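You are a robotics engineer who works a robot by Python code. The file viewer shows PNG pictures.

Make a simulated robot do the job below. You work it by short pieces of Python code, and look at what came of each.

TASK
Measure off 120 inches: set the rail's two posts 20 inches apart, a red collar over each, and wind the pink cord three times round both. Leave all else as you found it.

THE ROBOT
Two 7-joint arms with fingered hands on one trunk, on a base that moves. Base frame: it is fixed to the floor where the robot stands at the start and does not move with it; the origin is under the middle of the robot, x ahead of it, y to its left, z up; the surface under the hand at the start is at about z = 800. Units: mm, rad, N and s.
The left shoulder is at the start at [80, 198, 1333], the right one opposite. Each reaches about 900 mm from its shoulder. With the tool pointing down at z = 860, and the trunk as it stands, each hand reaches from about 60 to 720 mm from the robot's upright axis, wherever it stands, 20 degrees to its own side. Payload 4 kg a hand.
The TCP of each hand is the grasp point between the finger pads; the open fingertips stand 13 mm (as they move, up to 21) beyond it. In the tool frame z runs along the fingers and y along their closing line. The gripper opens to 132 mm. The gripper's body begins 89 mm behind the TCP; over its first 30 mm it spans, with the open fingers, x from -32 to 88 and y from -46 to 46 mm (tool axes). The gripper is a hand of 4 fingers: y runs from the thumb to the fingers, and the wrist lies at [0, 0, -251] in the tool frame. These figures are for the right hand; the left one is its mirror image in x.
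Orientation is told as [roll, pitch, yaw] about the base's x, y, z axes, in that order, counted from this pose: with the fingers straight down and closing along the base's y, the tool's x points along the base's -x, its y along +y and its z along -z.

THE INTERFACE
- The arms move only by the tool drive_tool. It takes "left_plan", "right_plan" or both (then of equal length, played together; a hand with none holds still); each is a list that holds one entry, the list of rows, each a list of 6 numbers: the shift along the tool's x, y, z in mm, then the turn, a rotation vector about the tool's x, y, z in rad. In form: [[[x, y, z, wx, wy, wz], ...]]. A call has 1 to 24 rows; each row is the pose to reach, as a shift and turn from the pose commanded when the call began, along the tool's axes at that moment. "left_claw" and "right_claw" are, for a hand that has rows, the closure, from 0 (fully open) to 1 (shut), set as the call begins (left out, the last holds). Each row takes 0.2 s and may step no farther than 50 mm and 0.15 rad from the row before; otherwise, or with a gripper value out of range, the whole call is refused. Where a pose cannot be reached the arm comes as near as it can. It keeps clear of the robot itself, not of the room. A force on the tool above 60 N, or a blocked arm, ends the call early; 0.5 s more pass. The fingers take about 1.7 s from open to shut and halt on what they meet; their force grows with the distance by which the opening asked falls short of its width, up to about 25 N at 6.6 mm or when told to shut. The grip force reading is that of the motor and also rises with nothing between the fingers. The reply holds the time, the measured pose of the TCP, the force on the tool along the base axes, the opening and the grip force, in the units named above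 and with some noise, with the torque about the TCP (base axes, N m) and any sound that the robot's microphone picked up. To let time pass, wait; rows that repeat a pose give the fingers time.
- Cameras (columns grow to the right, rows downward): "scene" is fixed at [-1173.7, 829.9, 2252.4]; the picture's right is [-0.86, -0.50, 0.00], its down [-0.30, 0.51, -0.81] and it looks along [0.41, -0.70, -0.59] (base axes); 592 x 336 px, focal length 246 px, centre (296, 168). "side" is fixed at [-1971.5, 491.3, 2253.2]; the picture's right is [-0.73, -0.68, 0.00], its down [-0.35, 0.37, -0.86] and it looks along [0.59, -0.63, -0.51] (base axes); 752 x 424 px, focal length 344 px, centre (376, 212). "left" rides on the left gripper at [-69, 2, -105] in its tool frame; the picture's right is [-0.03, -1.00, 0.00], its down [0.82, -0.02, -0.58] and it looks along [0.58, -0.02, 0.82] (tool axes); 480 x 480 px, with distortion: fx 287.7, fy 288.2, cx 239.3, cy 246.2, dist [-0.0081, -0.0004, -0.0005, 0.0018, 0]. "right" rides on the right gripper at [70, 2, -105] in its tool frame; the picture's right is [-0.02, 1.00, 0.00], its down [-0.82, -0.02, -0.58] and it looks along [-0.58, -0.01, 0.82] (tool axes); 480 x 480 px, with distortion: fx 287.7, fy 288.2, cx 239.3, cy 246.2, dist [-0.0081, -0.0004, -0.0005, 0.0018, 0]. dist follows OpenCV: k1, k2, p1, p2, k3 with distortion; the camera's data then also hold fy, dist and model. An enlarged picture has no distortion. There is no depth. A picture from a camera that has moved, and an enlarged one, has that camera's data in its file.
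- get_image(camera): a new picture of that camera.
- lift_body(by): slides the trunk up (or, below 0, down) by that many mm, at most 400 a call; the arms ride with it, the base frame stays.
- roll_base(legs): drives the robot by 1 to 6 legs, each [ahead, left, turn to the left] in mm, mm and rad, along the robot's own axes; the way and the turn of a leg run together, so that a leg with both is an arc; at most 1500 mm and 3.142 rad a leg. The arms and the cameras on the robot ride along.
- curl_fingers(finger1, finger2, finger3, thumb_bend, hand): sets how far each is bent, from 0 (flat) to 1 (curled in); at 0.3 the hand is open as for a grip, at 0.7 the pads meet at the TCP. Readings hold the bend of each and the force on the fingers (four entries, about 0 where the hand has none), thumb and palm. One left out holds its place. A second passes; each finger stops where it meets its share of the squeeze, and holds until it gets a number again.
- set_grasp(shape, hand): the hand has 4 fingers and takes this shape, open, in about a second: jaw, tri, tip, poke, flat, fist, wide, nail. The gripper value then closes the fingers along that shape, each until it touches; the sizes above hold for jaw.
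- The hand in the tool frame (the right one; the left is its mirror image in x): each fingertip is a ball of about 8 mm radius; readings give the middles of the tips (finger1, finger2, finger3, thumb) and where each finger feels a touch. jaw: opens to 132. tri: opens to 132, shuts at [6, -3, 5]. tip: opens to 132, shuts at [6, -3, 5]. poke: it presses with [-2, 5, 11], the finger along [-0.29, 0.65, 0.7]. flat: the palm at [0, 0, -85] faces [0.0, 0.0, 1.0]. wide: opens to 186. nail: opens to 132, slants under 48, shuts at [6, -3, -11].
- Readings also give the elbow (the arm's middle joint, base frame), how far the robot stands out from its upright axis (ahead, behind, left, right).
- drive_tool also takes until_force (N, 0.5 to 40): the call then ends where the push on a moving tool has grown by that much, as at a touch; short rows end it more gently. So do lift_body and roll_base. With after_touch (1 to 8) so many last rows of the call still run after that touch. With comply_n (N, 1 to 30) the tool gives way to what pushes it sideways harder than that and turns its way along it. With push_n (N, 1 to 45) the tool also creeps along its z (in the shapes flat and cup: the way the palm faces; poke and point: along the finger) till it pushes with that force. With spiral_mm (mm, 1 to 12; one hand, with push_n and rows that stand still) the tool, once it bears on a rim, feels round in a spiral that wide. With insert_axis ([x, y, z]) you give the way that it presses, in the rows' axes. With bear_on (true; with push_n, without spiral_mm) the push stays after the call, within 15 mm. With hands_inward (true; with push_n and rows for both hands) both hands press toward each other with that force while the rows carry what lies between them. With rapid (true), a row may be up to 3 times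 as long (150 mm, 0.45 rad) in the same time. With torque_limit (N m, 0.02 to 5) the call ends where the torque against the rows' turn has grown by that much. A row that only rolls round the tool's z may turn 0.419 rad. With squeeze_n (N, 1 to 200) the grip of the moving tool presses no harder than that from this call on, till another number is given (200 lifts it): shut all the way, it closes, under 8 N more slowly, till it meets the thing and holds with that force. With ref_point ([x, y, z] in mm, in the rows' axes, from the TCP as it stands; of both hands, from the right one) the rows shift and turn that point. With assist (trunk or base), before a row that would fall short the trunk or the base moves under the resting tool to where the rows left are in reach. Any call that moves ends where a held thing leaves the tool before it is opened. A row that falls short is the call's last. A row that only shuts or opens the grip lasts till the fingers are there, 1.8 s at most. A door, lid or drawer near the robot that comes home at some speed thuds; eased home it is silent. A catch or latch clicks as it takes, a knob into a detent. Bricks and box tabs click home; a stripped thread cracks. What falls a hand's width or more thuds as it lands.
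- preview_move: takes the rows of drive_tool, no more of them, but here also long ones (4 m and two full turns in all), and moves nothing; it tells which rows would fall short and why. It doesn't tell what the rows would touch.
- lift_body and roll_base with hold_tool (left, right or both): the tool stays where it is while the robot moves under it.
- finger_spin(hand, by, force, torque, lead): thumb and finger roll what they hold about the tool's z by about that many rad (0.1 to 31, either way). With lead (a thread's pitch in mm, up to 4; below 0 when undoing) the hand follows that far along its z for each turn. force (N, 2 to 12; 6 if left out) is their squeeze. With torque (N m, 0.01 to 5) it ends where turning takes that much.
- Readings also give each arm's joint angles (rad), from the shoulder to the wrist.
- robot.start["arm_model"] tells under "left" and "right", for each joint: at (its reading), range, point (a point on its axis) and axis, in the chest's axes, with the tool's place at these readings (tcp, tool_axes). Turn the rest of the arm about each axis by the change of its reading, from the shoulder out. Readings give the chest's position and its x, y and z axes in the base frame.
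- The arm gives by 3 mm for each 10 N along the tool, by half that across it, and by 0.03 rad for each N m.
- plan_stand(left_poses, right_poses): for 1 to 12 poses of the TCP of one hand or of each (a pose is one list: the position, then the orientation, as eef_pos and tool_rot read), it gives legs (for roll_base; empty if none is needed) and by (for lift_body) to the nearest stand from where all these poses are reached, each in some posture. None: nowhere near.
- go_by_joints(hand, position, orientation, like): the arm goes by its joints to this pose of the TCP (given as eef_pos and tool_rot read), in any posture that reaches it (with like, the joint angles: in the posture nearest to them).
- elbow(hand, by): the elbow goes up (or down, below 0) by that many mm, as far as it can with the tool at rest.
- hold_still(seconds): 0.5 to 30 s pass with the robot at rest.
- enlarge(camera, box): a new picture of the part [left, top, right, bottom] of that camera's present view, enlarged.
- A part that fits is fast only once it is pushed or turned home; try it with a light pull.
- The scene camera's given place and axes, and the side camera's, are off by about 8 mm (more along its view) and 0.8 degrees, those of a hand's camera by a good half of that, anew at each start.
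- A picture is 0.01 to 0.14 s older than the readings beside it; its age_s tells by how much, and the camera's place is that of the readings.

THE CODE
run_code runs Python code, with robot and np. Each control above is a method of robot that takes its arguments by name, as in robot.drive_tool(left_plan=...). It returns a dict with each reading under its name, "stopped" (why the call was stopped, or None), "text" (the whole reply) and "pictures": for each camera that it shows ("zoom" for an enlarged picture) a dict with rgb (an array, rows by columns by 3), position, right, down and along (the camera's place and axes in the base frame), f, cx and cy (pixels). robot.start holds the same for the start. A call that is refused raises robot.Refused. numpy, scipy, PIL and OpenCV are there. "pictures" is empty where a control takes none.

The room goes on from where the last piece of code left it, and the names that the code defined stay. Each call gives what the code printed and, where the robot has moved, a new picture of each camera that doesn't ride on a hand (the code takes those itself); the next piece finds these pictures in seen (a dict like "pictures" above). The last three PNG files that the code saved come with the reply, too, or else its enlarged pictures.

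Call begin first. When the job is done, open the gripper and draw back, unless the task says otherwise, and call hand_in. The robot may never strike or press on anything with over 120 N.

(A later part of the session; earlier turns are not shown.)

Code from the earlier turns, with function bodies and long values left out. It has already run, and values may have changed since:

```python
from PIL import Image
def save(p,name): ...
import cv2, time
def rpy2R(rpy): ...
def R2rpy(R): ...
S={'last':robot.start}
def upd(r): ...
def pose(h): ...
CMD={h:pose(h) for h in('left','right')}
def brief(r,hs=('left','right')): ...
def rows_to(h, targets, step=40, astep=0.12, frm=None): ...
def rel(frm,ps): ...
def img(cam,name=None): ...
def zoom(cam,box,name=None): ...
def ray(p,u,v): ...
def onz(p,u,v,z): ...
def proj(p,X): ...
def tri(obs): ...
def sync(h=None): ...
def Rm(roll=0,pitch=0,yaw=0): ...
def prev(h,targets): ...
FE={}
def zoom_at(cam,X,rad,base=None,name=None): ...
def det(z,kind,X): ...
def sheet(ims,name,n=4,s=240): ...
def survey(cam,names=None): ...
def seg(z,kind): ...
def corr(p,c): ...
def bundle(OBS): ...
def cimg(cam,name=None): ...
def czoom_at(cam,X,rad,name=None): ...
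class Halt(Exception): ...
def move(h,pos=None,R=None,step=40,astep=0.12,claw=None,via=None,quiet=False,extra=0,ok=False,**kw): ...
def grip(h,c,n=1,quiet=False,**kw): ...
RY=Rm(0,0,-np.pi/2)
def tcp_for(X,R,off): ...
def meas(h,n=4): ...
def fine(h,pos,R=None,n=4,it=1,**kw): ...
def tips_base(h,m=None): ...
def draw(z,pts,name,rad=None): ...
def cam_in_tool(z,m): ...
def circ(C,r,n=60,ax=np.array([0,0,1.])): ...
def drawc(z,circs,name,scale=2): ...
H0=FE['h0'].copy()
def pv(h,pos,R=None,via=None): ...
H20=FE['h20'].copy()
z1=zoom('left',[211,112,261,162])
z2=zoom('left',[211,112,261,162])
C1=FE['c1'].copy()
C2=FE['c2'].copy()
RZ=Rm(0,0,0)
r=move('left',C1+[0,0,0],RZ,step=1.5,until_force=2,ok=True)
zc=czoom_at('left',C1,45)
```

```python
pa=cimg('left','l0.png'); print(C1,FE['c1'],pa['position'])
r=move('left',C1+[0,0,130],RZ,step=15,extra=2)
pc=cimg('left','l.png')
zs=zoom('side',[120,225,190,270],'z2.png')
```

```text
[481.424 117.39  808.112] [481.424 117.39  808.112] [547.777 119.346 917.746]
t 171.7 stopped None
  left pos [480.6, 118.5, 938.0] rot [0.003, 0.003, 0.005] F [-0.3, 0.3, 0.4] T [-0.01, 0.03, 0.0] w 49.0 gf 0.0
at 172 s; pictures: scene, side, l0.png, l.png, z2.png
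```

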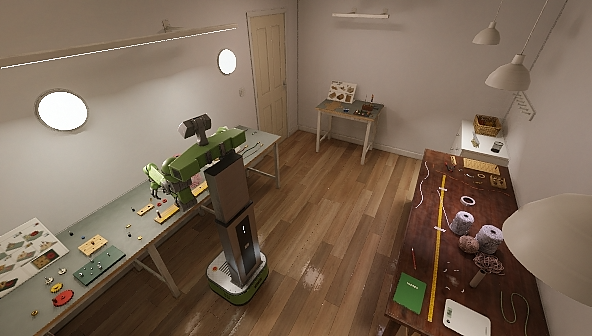

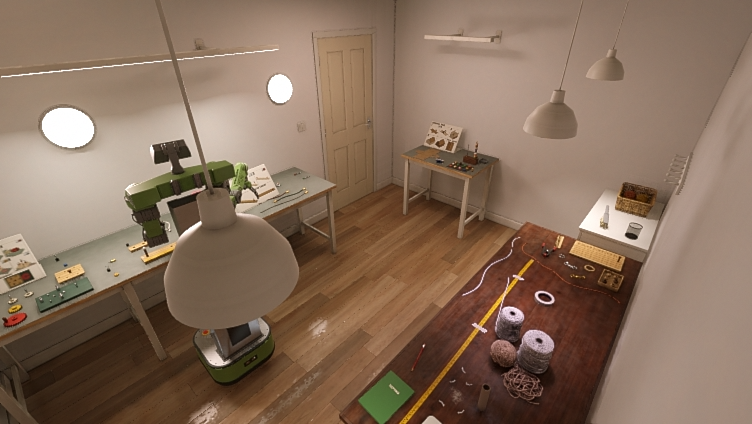

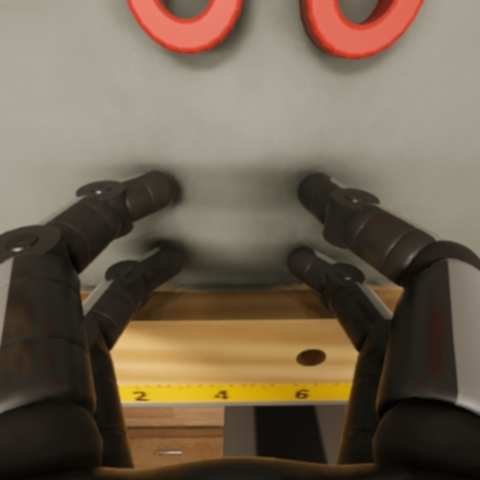

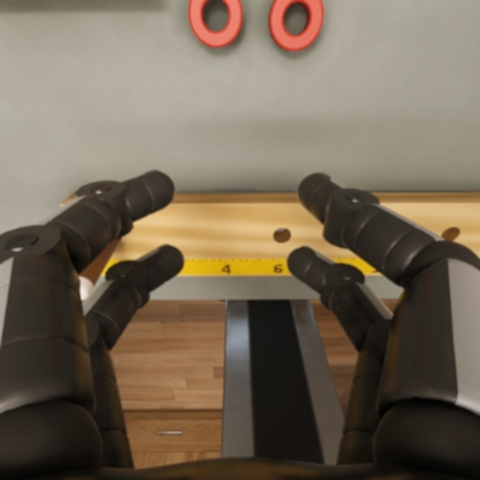

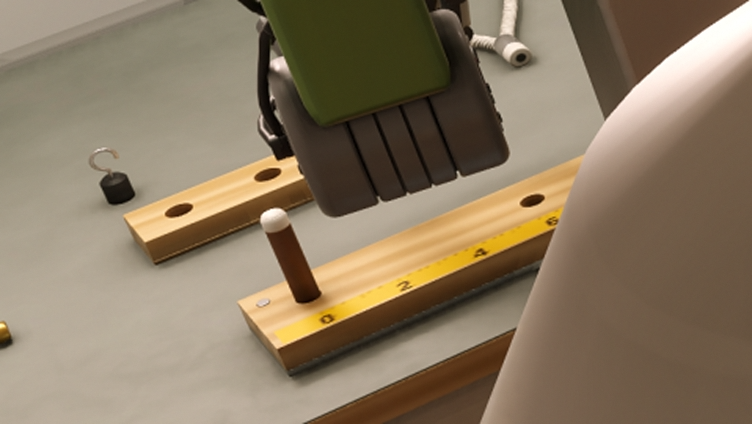

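```python
def loc_collar(cam,X,name=None,zc_=808):
    z=czoom_at(cam,X,34); el=det(z,'c',X)
    if name: save(z,name)
    if el is None: return None
    return onz(z,*el[0],zc_)
print(onz(pc,216,17,808),onz(pc,296,18,808))
C1=onz(pc,216,17,808)
r=move('left',[C1[0],C1[1],935],RY)
pc=cimg('left','l.png')
C1=loc_collar('left',C1,'z1.png');C2=loc_collar('left',C2);print(C1,C2)
zs=zoom('side',[100,215,200,290],'z2.png')
```

```text
[562.018 133.901 808.   ] [562.96   82.903 808.   ]
t 174.9 stopped None
  left pos [561.1, 135.1, 933.9] rot [-0.001, -0.003, -1.569] F [-0.2, -0.9, 0.0] T [0.02, -0.02, 0.0] w 49.0 gf 0.0
[561.143 133.371 808.   ] [560.823  82.484 808.   ]
at 175 s; pictures: scene, side, l.png, z1.png, z2.png
```

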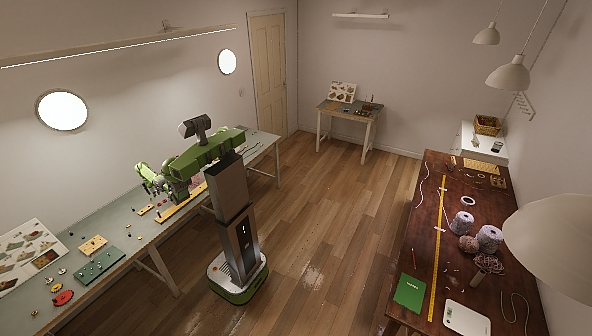

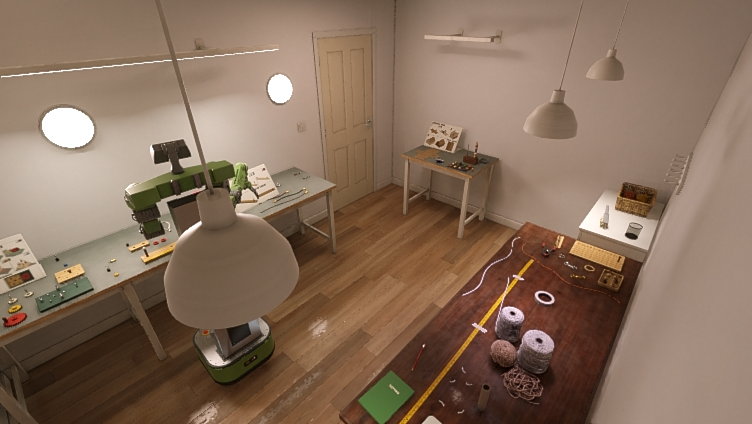

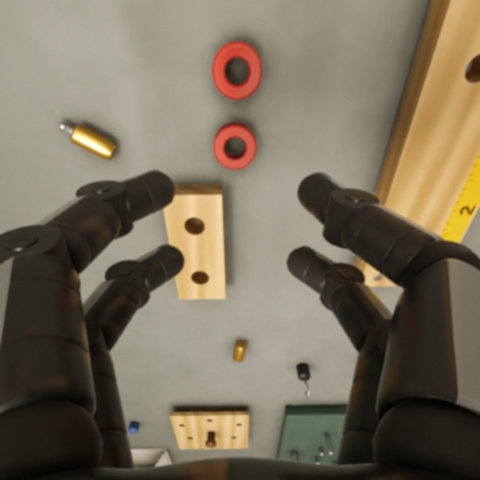

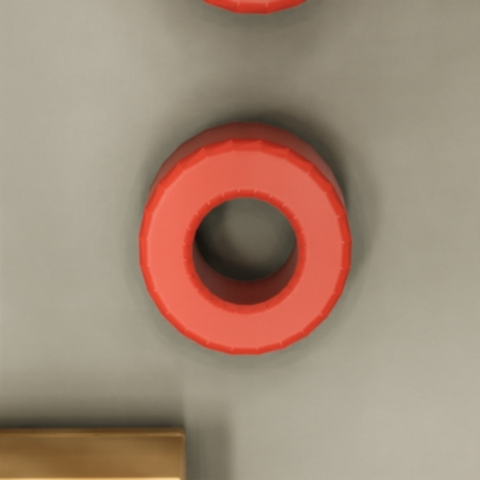

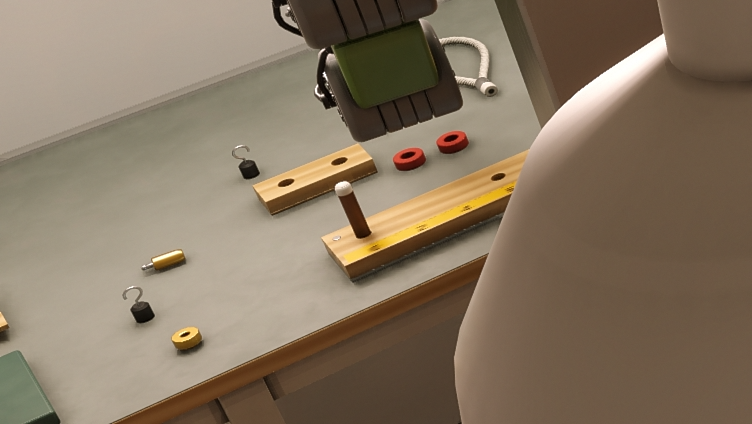

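```python
r=move('left',[C1[0],C1[1],870],RY,step=15,extra=1)
C1n=loc_collar('left',C1); print(C1n); assert np.linalg.norm(C1n-C1)<3
r=move('left',[C1[0],C1[1],828],RY,step=10,until_force=3)
r=move('left',[C1[0],C1[1],816],RY,step=2,until_force=2.5,ok=True)
zc=czoom_at('left',C1,45); draw(zc,list(tips_base('left'))+[C1],'z1.png',8)
r=grip('left',1.0,squeeze_n=10); r=grip('left',1.0,n=4); print(r['left_touch'])
zc=czoom_at('left',C1,35,'z2.png')
```

```text
t 176.4 stopped None
  left pos [561.0, 134.2, 869.7] rot [-0.001, -0.003, -1.568] F [-0.6, 0.5, 0.2] T [0.0, 0.02, 0.03] w 49.0 gf 0.0
[562.212 133.513 808.   ]
t 178.5 stopped None
  left pos [561.3, 134.6, 826.7] rot [-0.001, -0.003, -1.568] F [-0.3, 0.3, -0.8] T [-0.01, -0.02, 0.01] w 49.0 gf 0.1
t 180.0 stopped None
  left pos [562.1, 133.1, 816.4] rot [0.0, -0.002, -1.563] F [-0.3, 0.4, 0.4] T [-0.02, 0.01, 0.01] w 49.0 gf 0.1
1.0 w 8.7 gf 6.9 tips [[-17.8, 15.6, 5.2], [17.8, 15.1, 5.3], [18.6, -11.2, 4.3], [-19.2, -9.9, 4.5]] ff [3.1, 5.0, 2.0, 0.0, 5.1, 0.0] F [0.4, 0.6, 0.7] None
1.0 w 7.2 gf 7.4 tips [[-18.0, 12.9, 5.2], [17.8, 12.3, 5.4], [18.0, -9.7, 3.6], [-19.9, -8.7, 5.2]] ff [5.4, 8.9, 3.9, 0.1, 8.5, 0.1] F [-0.1, 0.0, -0.4] None
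[[-15.1, 10.3, 7.4], [14.0, 11.1, 5.3], [14.1, -6.9, 7.5], [-15.3, -5.9, 4.6]]
at 183 s; pictures: scene, side, z1.png, z2.png
```

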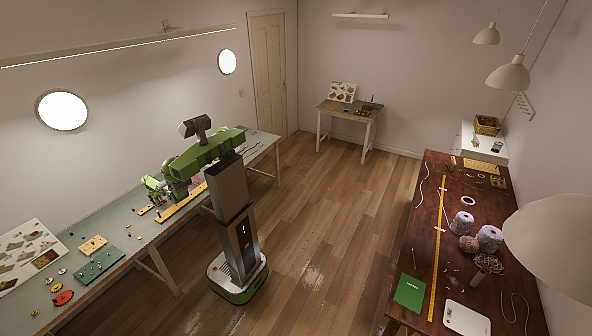

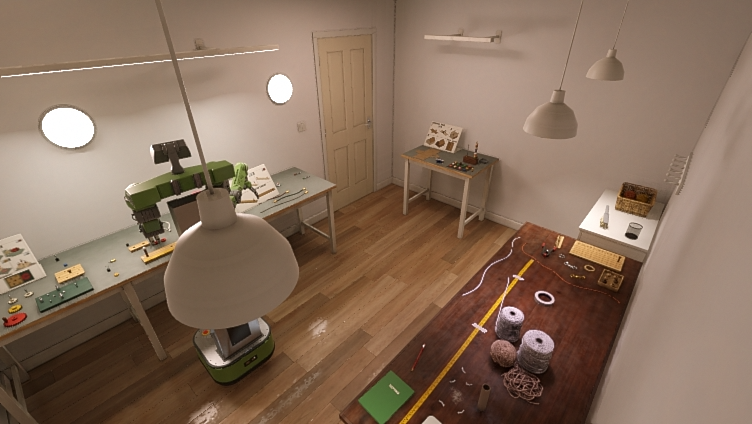

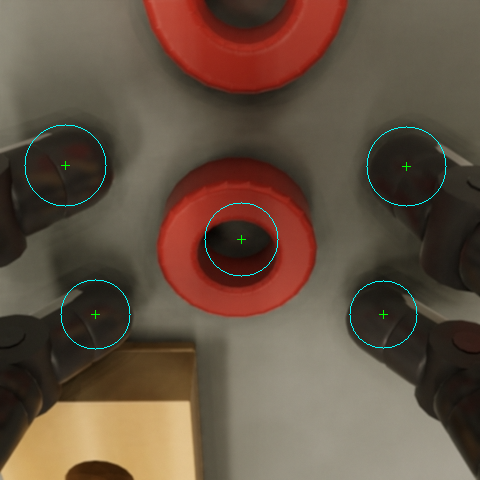

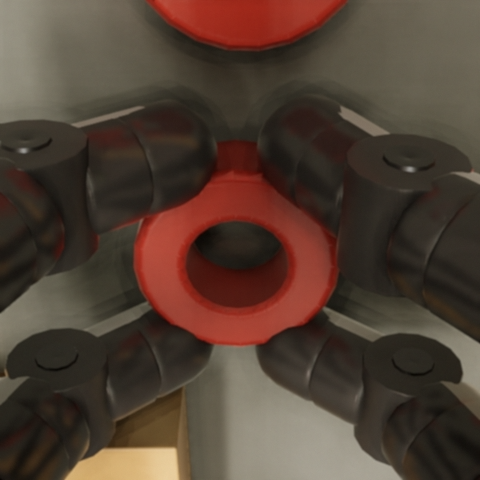

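```python
r=move('left',CMD['left'][0]+[0,0,30],step=6); print(r['left_finger forces'])
r=move('left',[C1[0],C1[1],935],step=20,extra=2); print(r['left_finger forces'],r['left_fingertips'])
m=pose('left'); zc=czoom_at('left',m[0]+m[1]@np.array([0,0,6]),26); zt=cam_in_tool(zc,m)
drawc(zt,[(np.array([0,1.2,2.]),17.25,(0,255,0)),(np.array([0,1.2,2.]),9,(0,255,0)),(np.array([0,1.2,15.]),9,(0,255,255)),(np.array([0,1.2,15.]),17.25,(0,255,255))],'z1.png')
```

```text
t 184.3 stopped None
  left pos [559.5, 134.0, 844.8] rot [-0.001, -0.001, -1.566] F [-0.5, 0.0, -0.5] T [-0.01, 0.0, 0.0] w 7.3 gf 7.4
[5.4, 9.2, 4.3, 0.1, 9.1, 0.0]
t 186.2 stopped None
  left pos [561.1, 135.8, 933.5] rot [-0.001, -0.001, -1.566] F [0.0, 0.5, 0.2] T [0.0, 0.02, -0.02] w 6.9 gf 6.4
[5.3, 9.4, 5.2, 0.1, 10.1, 0.0] [[-18.2, 11.4, 5.0], [18.0, 13.3, 4.0], [18.0, -9.7, 3.6], [-19.1, -10.6, 5.7]]
at 186 s; pictures: scene, side, z1.png
```

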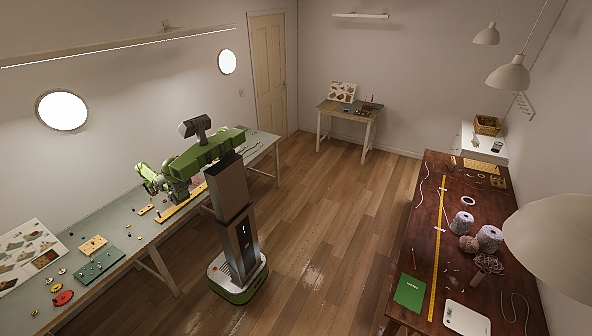

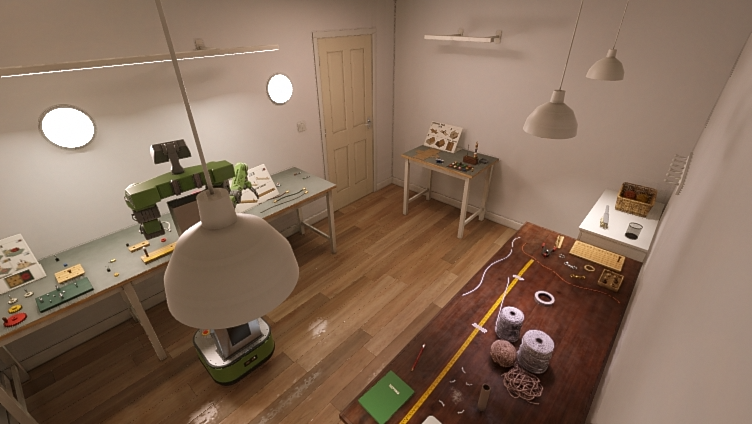

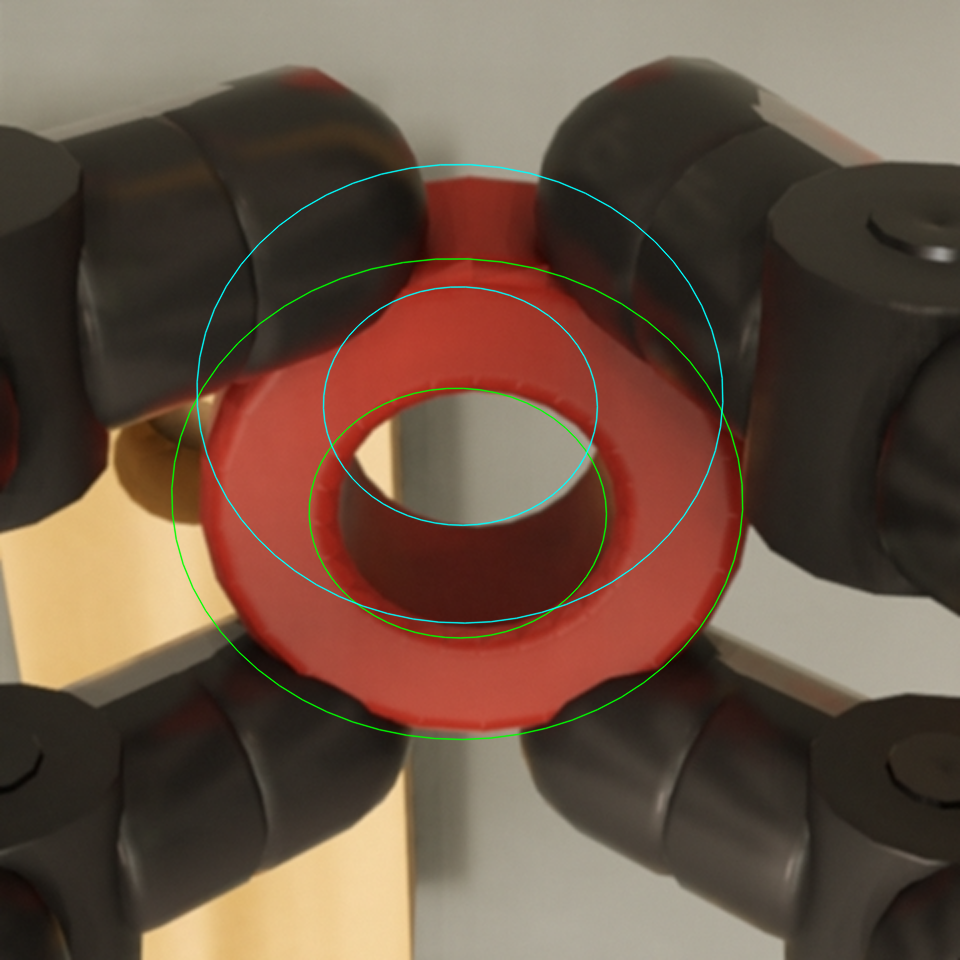

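```python
def loc_cap(X,name=None,cam='left',rad=16):
    z=czoom_at(cam,X,rad)
    a=z['rgb'].astype(int)
    if name: 
        draw(z,[X],name,8.2)
    return z
assert pv('left',[H0[0],H0[1],845],RY,via=[(np.array([H0[0],H0[1],970]),RY)])
r=move('left',[H0[0]+60,H0[1],975],RY,step=25,extra=2)
za=loc_cap(np.array([H0[0],H0[1],890.3]),'z1.png')
r=move('left',[H0[0],H0[1],975],RY,step=25,extra=2)
zb=loc_cap(np.array([H0[0],H0[1],890.3]),'z2.png')
r=move('left',[H0[0],H0[1],922],RY,step=10,extra=2)
m=pose('left'); zc=czoom_at('left',m[0]+m[1]@np.array([0,0,14]),26); draw(zc,[np.array([H0[0],H0[1],890.3])],'z3.png',8.2)
```

```text
preview: every row is in reach
t 188.3 stopped None
  left pos [464.1, 228.6, 974.2] rot [-0.001, -0.001, -1.566] F [-0.4, -0.1, -0.4] T [-0.01, -0.04, -0.01] w 6.8 gf 9.8
t 189.8 stopped None
  left pos [403.0, 228.6, 975.0] rot [-0.001, -0.001, -1.566] F [0.9, 0.6, 0.9] T [-0.03, 0.0, 0.01] w 6.9 gf 9.9
t 191.9 stopped None
  left pos [401.4, 227.5, 920.6] rot [-0.001, -0.001, -1.566] F [-0.5, -0.8, -0.2] T [0.04, 0.03, 0.02] w 6.7 gf 6.7
at 192 s; pictures: scene, side, z1.png, z2.png, z3.png
```

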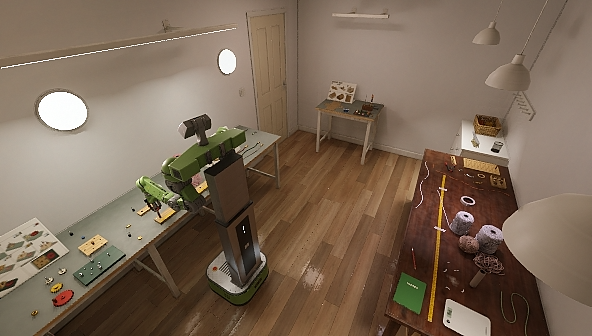

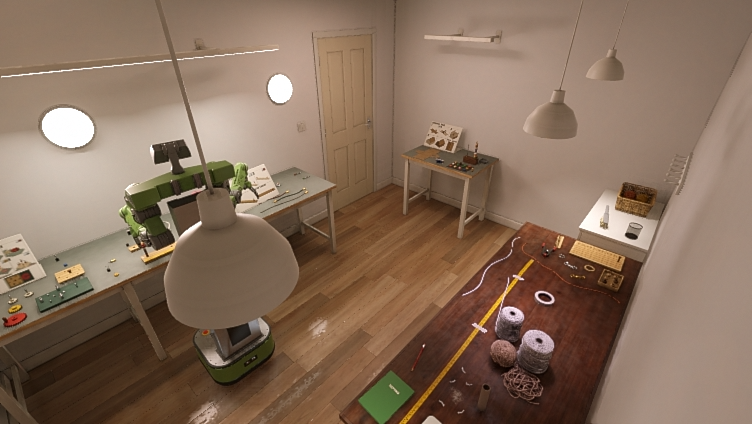

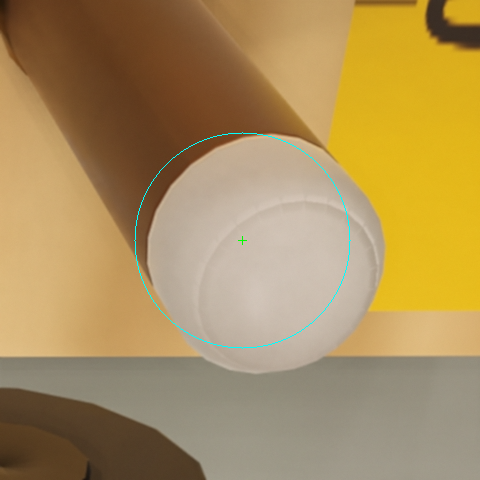

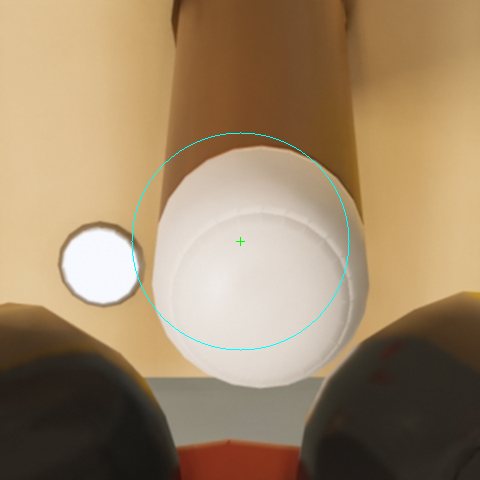

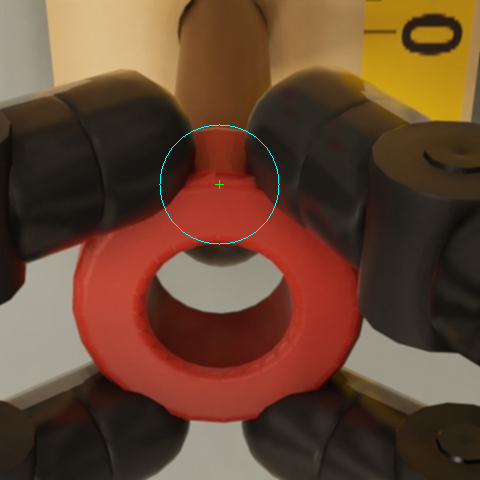

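```python
r=move('left',CMD['left'][0]+[-0.5,1.7,-4],extra=1)
r=move('left',CMD['left'][0]+[0,0,-24],step=1.2,until_force=2.5,ok=True); print(r['left_finger forces'],r['left_fingertips'])
m=pose('left'); zc=czoom_at('left',m[0]+m[1]@np.array([0,0,8]),28,'z1.png')
zs=zoom('scene',[148,204,172,224],'z3.png')
```

```text
t 192.8 stopped None
  left pos [401.9, 230.2, 917.0] rot [-0.001, -0.001, -1.566] F [-0.5, 0.6, -0.5] T [0.0, -0.02, 0.0] w 6.6 gf 6.6
t 197.3 stopped None
  left pos [402.3, 231.0, 892.8] rot [-0.001, -0.001, -1.566] F [-0.4, -0.5, -0.8] T [0.0, 0.0, 0.02] w 6.6 gf 6.9
[6.0, 10.6, 6.2, 0.0, 12.0, 0.0] [[-18.2, 11.4, 5.0], [17.9, 13.6, 4.0], [18.2, -9.7, 4.0], [-18.9, -8.5, 5.5]]
at 197 s; pictures: scene, side, z1.png, z3.png
```

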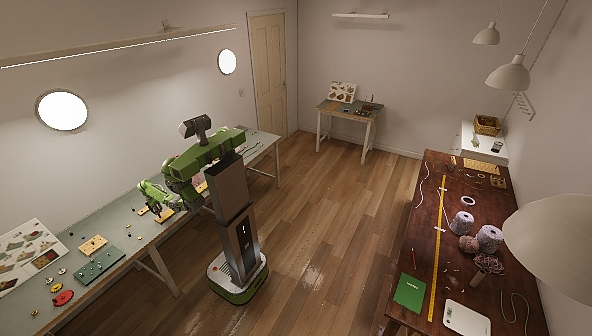

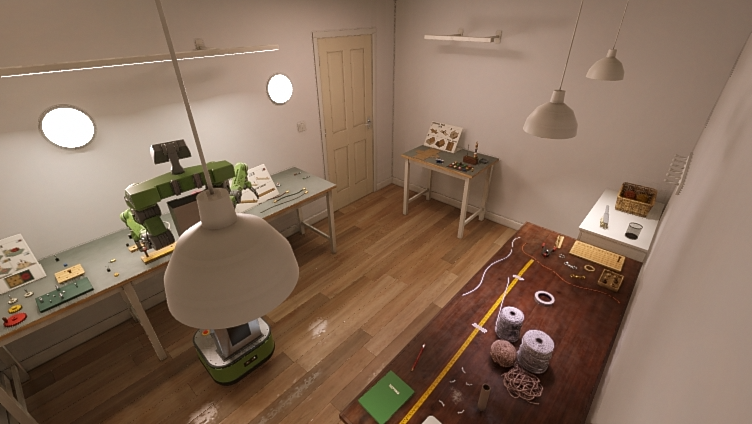

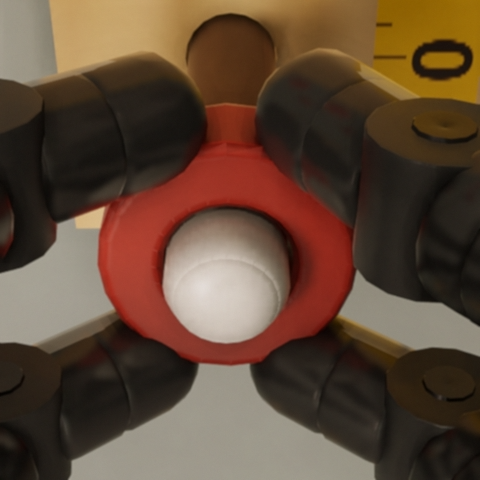

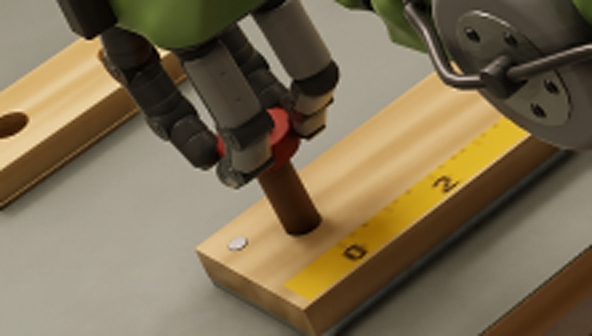

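```python
r=move('left',[H0[0],H0[1]+0.3,846],step=3,until_force=3)
r=move('left',[H0[0],H0[1]+0.3,838],step=1,until_force=2.5,ok=True)
r=move('left',CMD['left'][0]+[0,0,1],quiet=True)
r=grip('left',0.62,n=5)
r=move('left',CMD['left'][0]+[0,0,100],step=12)
z=czoom_at('left',H0+[0,0,30],45,'z1.png')
r=move('left',[C2[0],C2[1],935],RY,step=30,extra=1)
pc=cimg('left','l.png')
print(loc_collar('left',C2))
```

```text
t 201.2 stopped None
  left pos [402.2, 228.2, 845.7] rot [-0.003, -0.001, -1.566] F [1.0, -1.0, 0.5] T [0.0, -0.03, 0.02] w 7.2 gf 7.4
STOP stopped in row 7 (left hand): the force on the tool changed by as much as was asked; the commanded pose now lies on the row's line, as far along as the tool got
t 203.0 stopped stopped in row 7 (left hand): the force on the tool changed by as much as was asked; the commanded pose now lies on the row's line, as far along as the tool got
  left pos [403.2, 227.6, 840.2] rot [-0.001, -0.003, -1.566] F [-0.2, -0.2, 1.6] T [-0.01, 0.03, 0.03] w 6.7 gf 9.1
0.62 w 51.2 gf 0.0 tips [[-18.1, 32.3, 5.2], [18.0, 34.0, 5.0], [18.2, -33.7, 5.1], [-18.9, -32.4, 4.9]] ff [0.0, 0.0, 0.1, 0.0, 0.0, 0.0] F [-0.4, 1.3, 0.3] None
t 208.0 stopped None
  left pos [402.7, 228.8, 942.1] rot [-0.001, -0.001, -1.566] F [-0.5, 0.3, -0.2] T [-0.01, -0.01, 0.0] w 51.2 gf 0.0
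t 210.3 stopped None
  left pos [559.5, 82.5, 937.3] rot [0.005, -0.004, -1.572] F [0.6, -0.7, 0.4] T [-0.02, 0.03, 0.02] w 51.2 gf 0.0
[561.544  83.094 808.   ]
at 210 s; pictures: scene, side, z1.png, l.png
```

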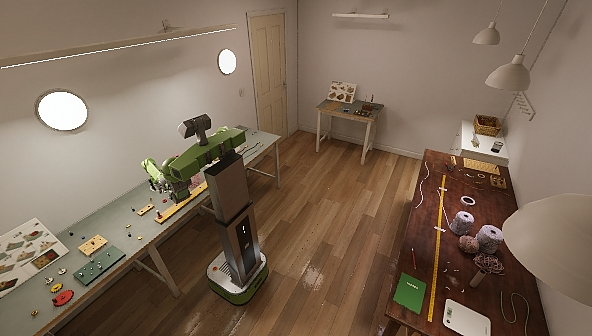

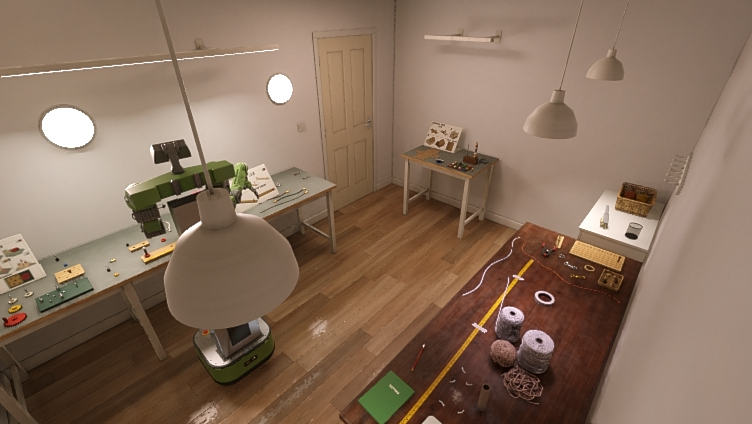

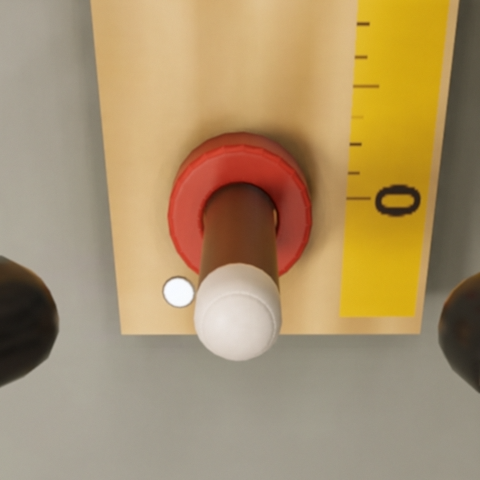

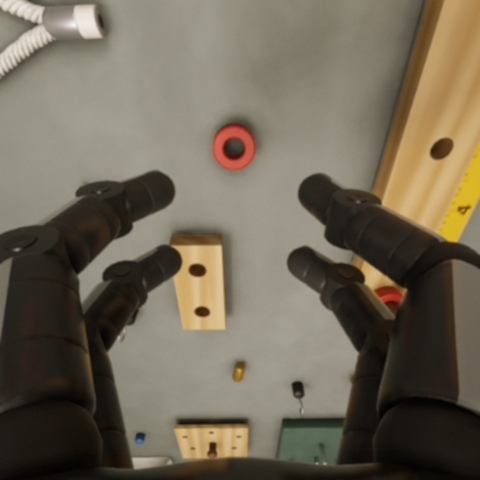

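```python
C2=np.array([561.6,83.0,808])
r=move('left',[C2[0],C2[1],870],RY,step=15,extra=1)
C2n=loc_collar('left',C2); print(C2n); assert np.linalg.norm(C2n-C2)<3
r=move('left',[C2[0]+0.5,C2[1],828],RY,step=10,until_force=3)
r=move('left',[C2[0]+0.5,C2[1],815.5],RY,step=2,until_force=2.5,ok=True)
r=grip('left',1.0,squeeze_n=8); r=grip('left',1.0,n=4); print(r['left_touch'])
assert min(r['left_finger forces'][i] for i in (0,1,2,4))>1
r=move('left',CMD['left'][0]+[0,0,30],step=6); print(r['left_finger forces'])
r=move('left',[C2[0],C2[1],945],step=20); print(r['left_finger forces'],r['left_fingertips'])
assert pv('left',[H20[0],H20[1],840],RY,via=[(np.array([480,-60,955.]),RY),(np.array([H20[0],H20[1],960]),RY)])
r=move('left',[H20[0],H20[1],965],RY,via=[(np.array([480,-60,955.]),RY)],step=25,extra=2)
print(r['left_joint angles'],r['left_finger forces'])
zb=loc_cap(np.array([H20[0],H20[1],890.3]),'z2.png')
m=pose('left'); zc=czoom_at('left',m[0]+m[1]@np.array([0,0,6]),26); zt=cam_in_tool(zc,m)
drawc(zt,[(np.array([0,0,2.]),16.5,(0,255,0)),(np.array([0,0,2.]),8.8,(0,255,0)),(np.array([0,0,14.5]),8.8,(0,255,255)),(np.array([0,0,14.5]),16.5,(0,255,255))],'z1.png',1)
```

```text
t 211.7 stopped None
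  left pos [561.3, 84.7, 870.1] rot [0.005, -0.004, -1.572] F [-0.5, 0.4, -0.7] T [0.03, 0.01, 0.01] w 51.2 gf 0.1
[561.922  82.45  808.   ]
t 213.7 stopped None
  left pos [560.2, 84.2, 829.4] rot [0.003, -0.004, -1.572] F [0.4, -0.6, -0.4] T [0.02, 0.01, -0.02] w 51.2 gf 0.2
t 215.6 stopped None
  left pos [561.2, 84.5, 816.5] rot [0.005, -0.004, -1.572] F [0.0, -0.2, 0.6] T [0.01, 0.02, -0.01] w 51.2 gf 0.1
1.0 w 15.2 gf 8.0 tips [[-18.1, 13.9, 5.0], [18.2, 12.8, 5.3], [18.4, -13.9, 5.3], [-18.8, -16.2, 4.9]] ff [2.0, 2.4, 1.8, 0.0, 2.1, 0.0] F [0.3, 0.2, -0.5] None
1.0 w 13.4 gf 8.1 tips [[-17.9, 12.4, 3.5], [17.8, 10.3, 4.7], [17.7, -10.6, 3.4], [-18.7, -14.0, 4.7]] ff [5.8, 7.1, 5.3, 0.0, 6.5, 0.0] F [0.8, 0.8, -0.4] None
[[-14.5, 9.2, 8.7], [14.0, 8.9, 4.5], [13.4, -9.4, 8.2], [-13.6, -11.0, 4.4]]
t 220.0 stopped None
  left pos [561.9, 84.1, 847.0] rot [0.006, -0.004, -1.572] F [0.1, -0.8, 0.0] T [-0.02, -0.01, 0.03] w 13.4 gf 8.7
[6.0, 7.1, 5.4, 0.1, 6.8, 0.0]
t 221.4 stopped None
  left pos [560.2, 83.2, 946.9] rot [0.007, -0.003, -1.572] F [0.3, -0.2, 0.2] T [0.03, 0.02, 0.02] w 13.3 gf 7.5
[6.3, 7.3, 5.9, 0.0, 7.0, 0.0] [[-17.9, 12.4, 3.5], [17.8, 10.3, 4.7], [17.7, -10.6, 3.4], [-19.5, -13.0, 4.2]]
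preview: left hand would fall short: row 3 (row 3: the arm is stretched; short by 47.0 mm and 0.0 rad; the last pose is in reach with the trunk moved by -50.0 mm; with assist the robot looks for a place from which the rows are in reach)
Traceback (most recent call last):
  File "code40", line 11, in <module>
    assert pv('left',[H20[0],H20[1],840],RY,via=[(np.array([480,-60,955.]),RY),(np.array([H20[0],H20[1],960]),RY)])
           ~~^^^^^^^^^^^^^^^^^^^^^^^^^^^^^^^^^^^^^^^^^^^^^^^^^^^^^^^^^^^^^^^^^^^^^^^^^^^^^^^^^^^^^^^^^^^^^^^^^^^^^^
AssertionError
at 221 s; pictures: scene, side, 417_zoom.png
```

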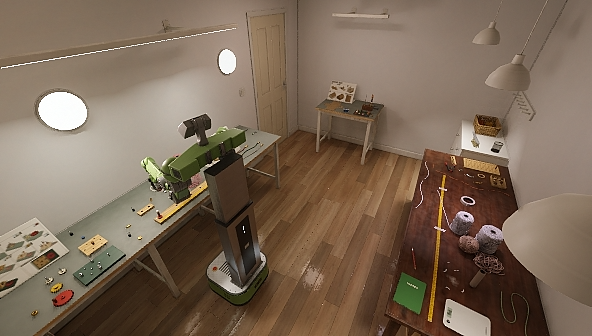

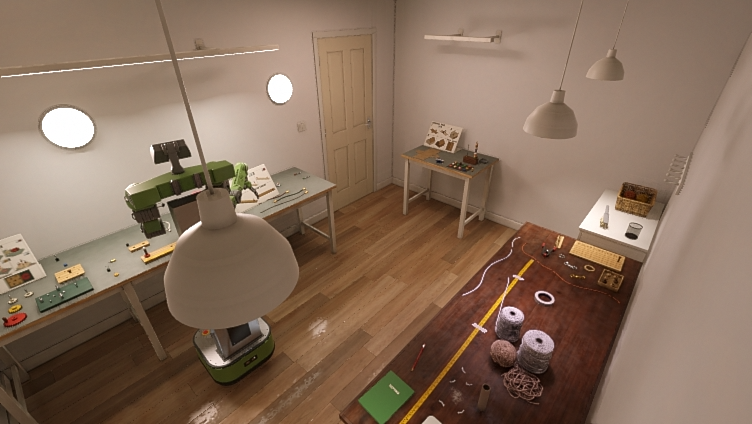

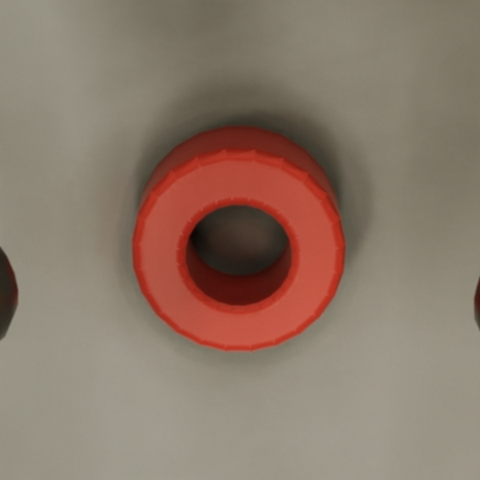

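```python
pr=cimg('right','r.png'); brief(S['last'])
zs=zoom('side',[200,140,350,240],'z2.png')
```

```text
t 221.4 stopped None
  left pos [560.2, 83.2, 946.9] rot [0.007, -0.003, -1.572] F [0.3, -0.2, 0.2] T [0.03, 0.02, 0.02] w 13.3 gf 7.5
  right pos [373.7, -520.7, 985.8] rot [0.003, -0.002, -0.499] F [-0.7, -0.6, -0.8] T [-0.02, -0.03, 0.01] w 131.8 gf 0.1
at 221 s; pictures: r.png, z2.png
```

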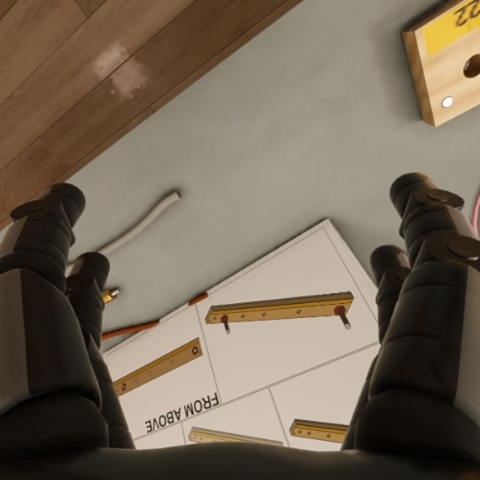

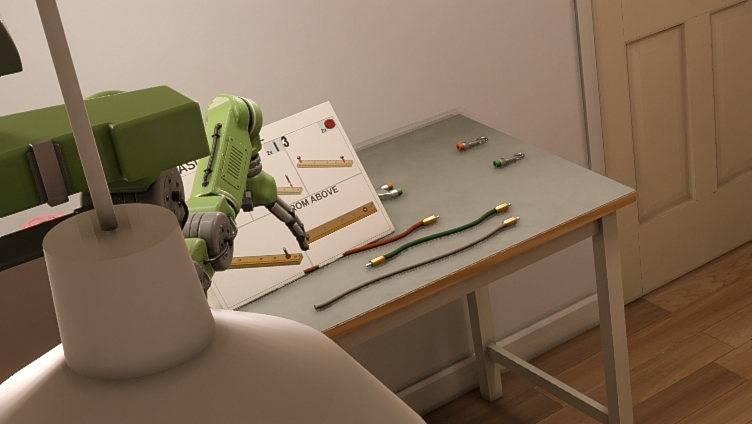

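```python
print(onz(pr,328,219,801),onz(pr,110,347,801))
sync('right')
Rv=Rm(0,-0.45,-0.6)
assert pv('right',[400,-540,1010],Rv)
r=move('right',[400,-540,1010],Rv,extra=1)
pr2=cimg('right'); Image.fromarray(cv2.resize(pr2['rgb'][::-1,::-1],None,fx=2,fy=2,interpolation=cv2.INTER_CUBIC)).save('r.png')
```

```text
[ 508.484 -478.751  801.   ] [ 557.598 -878.646  801.   ]
preview: every row is in reach
t 222.6 stopped None
  right pos [399.1, -539.4, 1010.4] rot [0.002, -0.45, -0.603] F [0.1, 0.4, -0.9] T [0.01, -0.01, 0.0] w 131.8 gf 0.0
at 223 s; pictures: scene, side, r.png
```

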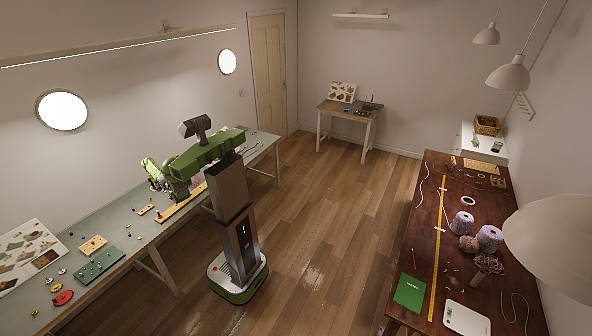

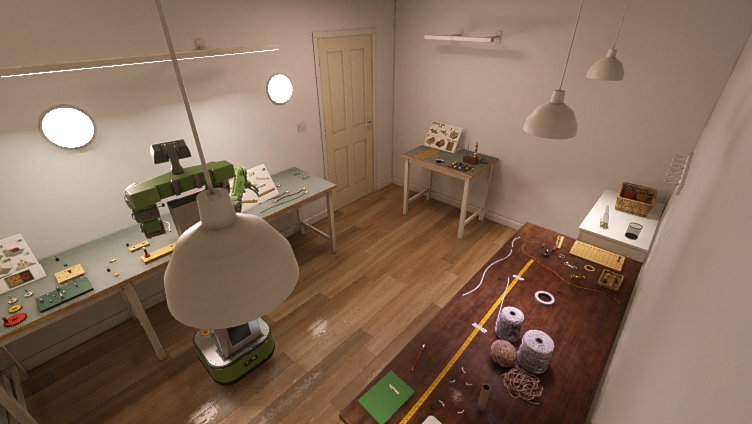

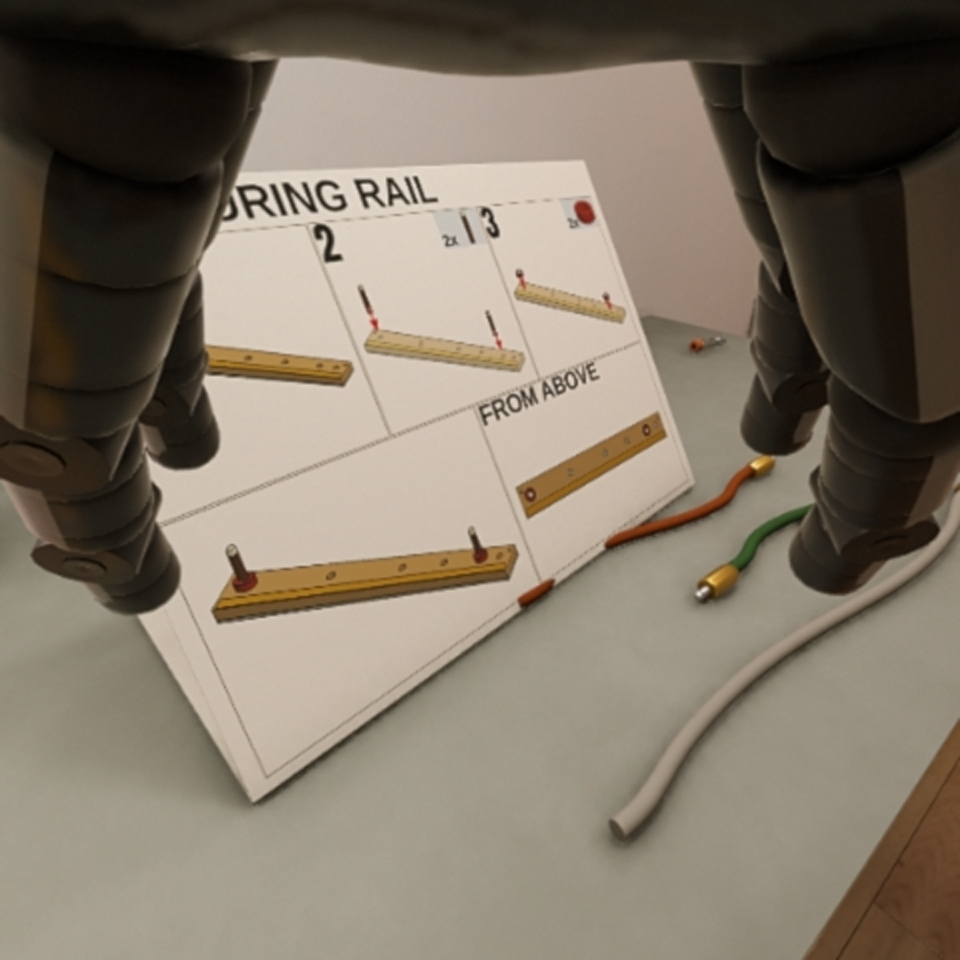

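```python
r=move('right',[375,-520,990],Rm(0,0,-0.5))
r=upd(robot.roll_base(legs=[[0,-200,0]])); brief(r); print(r['robot x, y, heading'],r['left_finger forces']); sync()
assert pv('left',[H20[0],H20[1],840],RY,via=[(np.array([H20[0],H20[1],960]),RY)])
r=move('left',[H20[0],H20[1],965],RY,step=25,extra=2)
print(r['left_joint angles'],r['left_finger forces'])
zb=loc_cap(np.array([H20[0],H20[1],890.3]),'z2.png')
m=pose('left'); zc=czoom_at('left',m[0]+m[1]@np.array([0,0,6]),26); zt=cam_in_tool(zc,m)
drawc(zt,[(np.array([0,0,2.]),16.5,(0,255,0)),(np.array([0,0,2.]),8.8,(0,255,0)),(np.array([0,0,14.5]),8.8,(0,255,255)),(np.array([0,0,14.5]),16.5,(0,255,255))],'z1.png',1)
```

```text
t 223.8 stopped None
  right pos [375.7, -520.0, 989.4] rot [0.001, -0.006, -0.504] F [0.3, -0.4, -0.1] T [0.03, 0.0, 0.0] w 131.8 gf 0.0
t 226.2 stopped None
  left pos [562.2, -118.9, 946.4] rot [0.001, 0.004, -1.576] F [0.0, 1.1, 0.8] T [-0.01, 0.03, 0.01] w 13.3 gf 7.7
  right pos [374.3, -722.0, 989.3] rot [0.003, -0.002, -0.505] F [0.3, -0.7, -1.1] T [-0.02, 0.01, -0.02] w 131.8 gf 0.0
[-63.5, -201.6, -0.002] [6.3, 7.5, 5.7, 0.0, 7.0, 0.1]
preview: every row is in reach
t 228.6 stopped None
  left pos [416.5, -279.7, 965.9] rot [0.001, 0.003, -1.576] F [0.4, 0.3, 0.4] T [0.01, 0.0, 0.0] w 13.2 gf 7.8
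[-0.604, 0.056, 1.496, 0.234, 0.794, -2.232, 1.398] [6.5, 7.5, 6.0, 0.0, 7.2, 0.1]
at 229 s; pictures: scene, side, z2.png, z1.png
```

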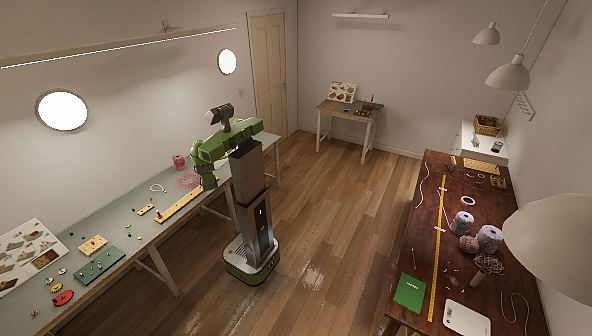

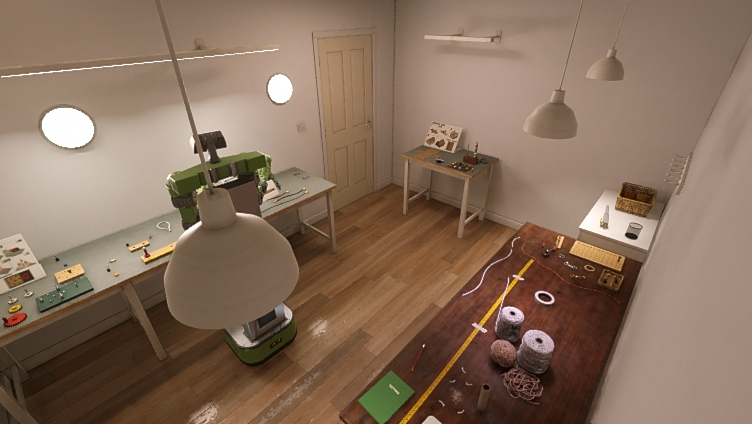

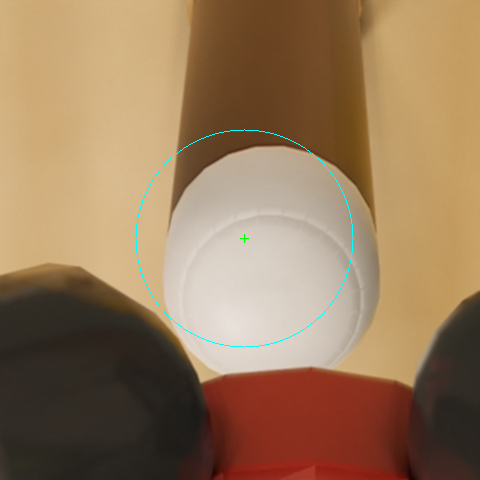

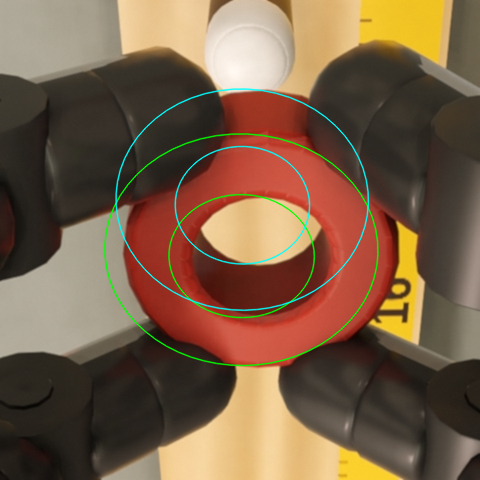

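```python
t=CMD['left'][0].copy(); t[:2]+=[1.3,1.5]; t[2]=920
r=move('left',t,RY,step=10,extra=2)
m=pose('left'); zc=czoom_at('left',m[0]+m[1]@np.array([0,0,14]),26,'z1.png')
```

```text
t 230.1 stopped None
  left pos [417.8, -276.7, 919.4] rot [0.005, -0.003, -1.566] F [0.9, 0.6, 0.4] T [0.01, -0.02, 0.0] w 13.2 gf 8.0
at 230 s; pictures: scene, side, z1.png
```

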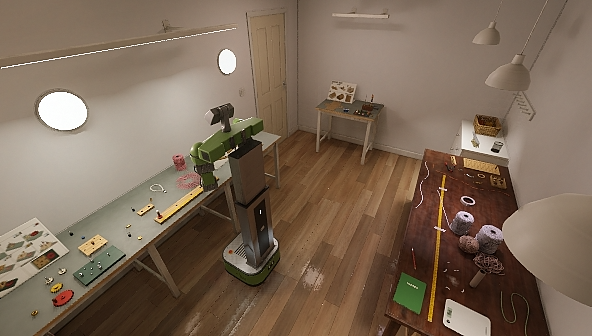

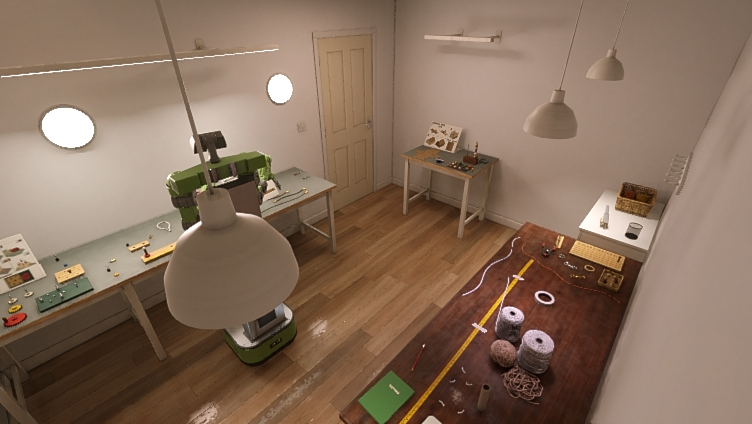

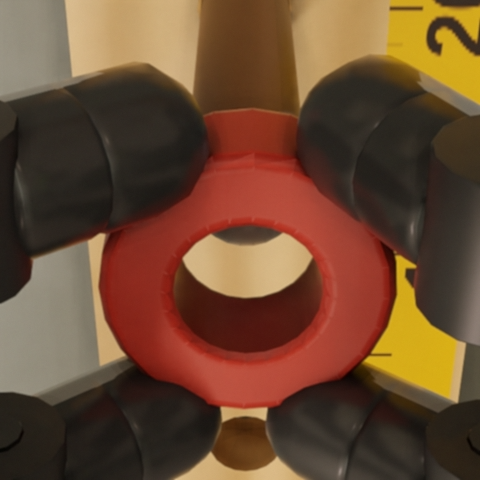

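```python
r=move('left',CMD['left'][0]+[0,0,-28],step=1.3,until_force=2.5); print(r['left_finger forces'])
m=pose('left'); zc=czoom_at('left',m[0]+m[1]@np.array([0,0,8]),28,'z1.png')
t=CMD['left'][0]+[1,-1,0]
r=move('left',[t[0],t[1],846],step=3,until_force=3)
r=move('left',[t[0],t[1],837],step=1,until_force=2.5,ok=True)
r=move('left',CMD['left'][0]+[0,0,1],quiet=True)
r=grip('left',0.62,n=5)
r=move('left',CMD['left'][0]+[0,0,100],step=12)
z=czoom_at('left',H20+[0,0,30],45,'z2.png')
zs=zoom('scene',[130,140,230,230],'z3.png')
```

```text
t 234.8 stopped None
  left pos [417.3, -277.9, 892.2] rot [0.005, -0.003, -1.566] F [-1.4, -0.2, -0.2] T [-0.03, -0.02, -0.03] w 13.1 gf 8.3
[6.7, 7.8, 6.4, 0.0, 7.6, 0.0]
t 238.3 stopped None
  left pos [418.5, -280.2, 847.9] rot [0.005, -0.003, -1.566] F [0.0, 0.3, 1.0] T [0.0, 0.01, 0.02] w 13.1 gf 8.1
STOP stopped in row 7 (left hand): the force on the tool changed by as much as was asked; the commanded pose now lies on the row's line, as far along as the tool got
t 240.3 stopped stopped in row 7 (left hand): the force on the tool changed by as much as was asked; the commanded pose now lies on the row's line, as far along as the tool got
  left pos [419.5, -277.5, 841.8] rot [0.005, -0.003, -1.566] F [-0.2, 0.0, 0.0] T [-0.03, -0.01, -0.01] w 13.1 gf 8.1
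0.62 w 50.8 gf 0.0 tips [[-18.2, 34.1, 4.9], [17.8, 34.2, 6.2], [17.8, -33.8, 5.1], [-18.2, -32.1, 5.3]] ff [0.1, 0.0, 0.0, 0.1, 0.0, 0.0] F [-0.7, -0.1, -1.0] None
t 244.5 stopped None
  left pos [418.6, -279.9, 941.4] rot [0.007, -0.003, -1.566] F [-0.4, -0.8, -0.1] T [0.0, 0.01, -0.03] w 50.8 gf 0.0
at 245 s; pictures: scene, side, z1.png, z2.png, z3.png
```

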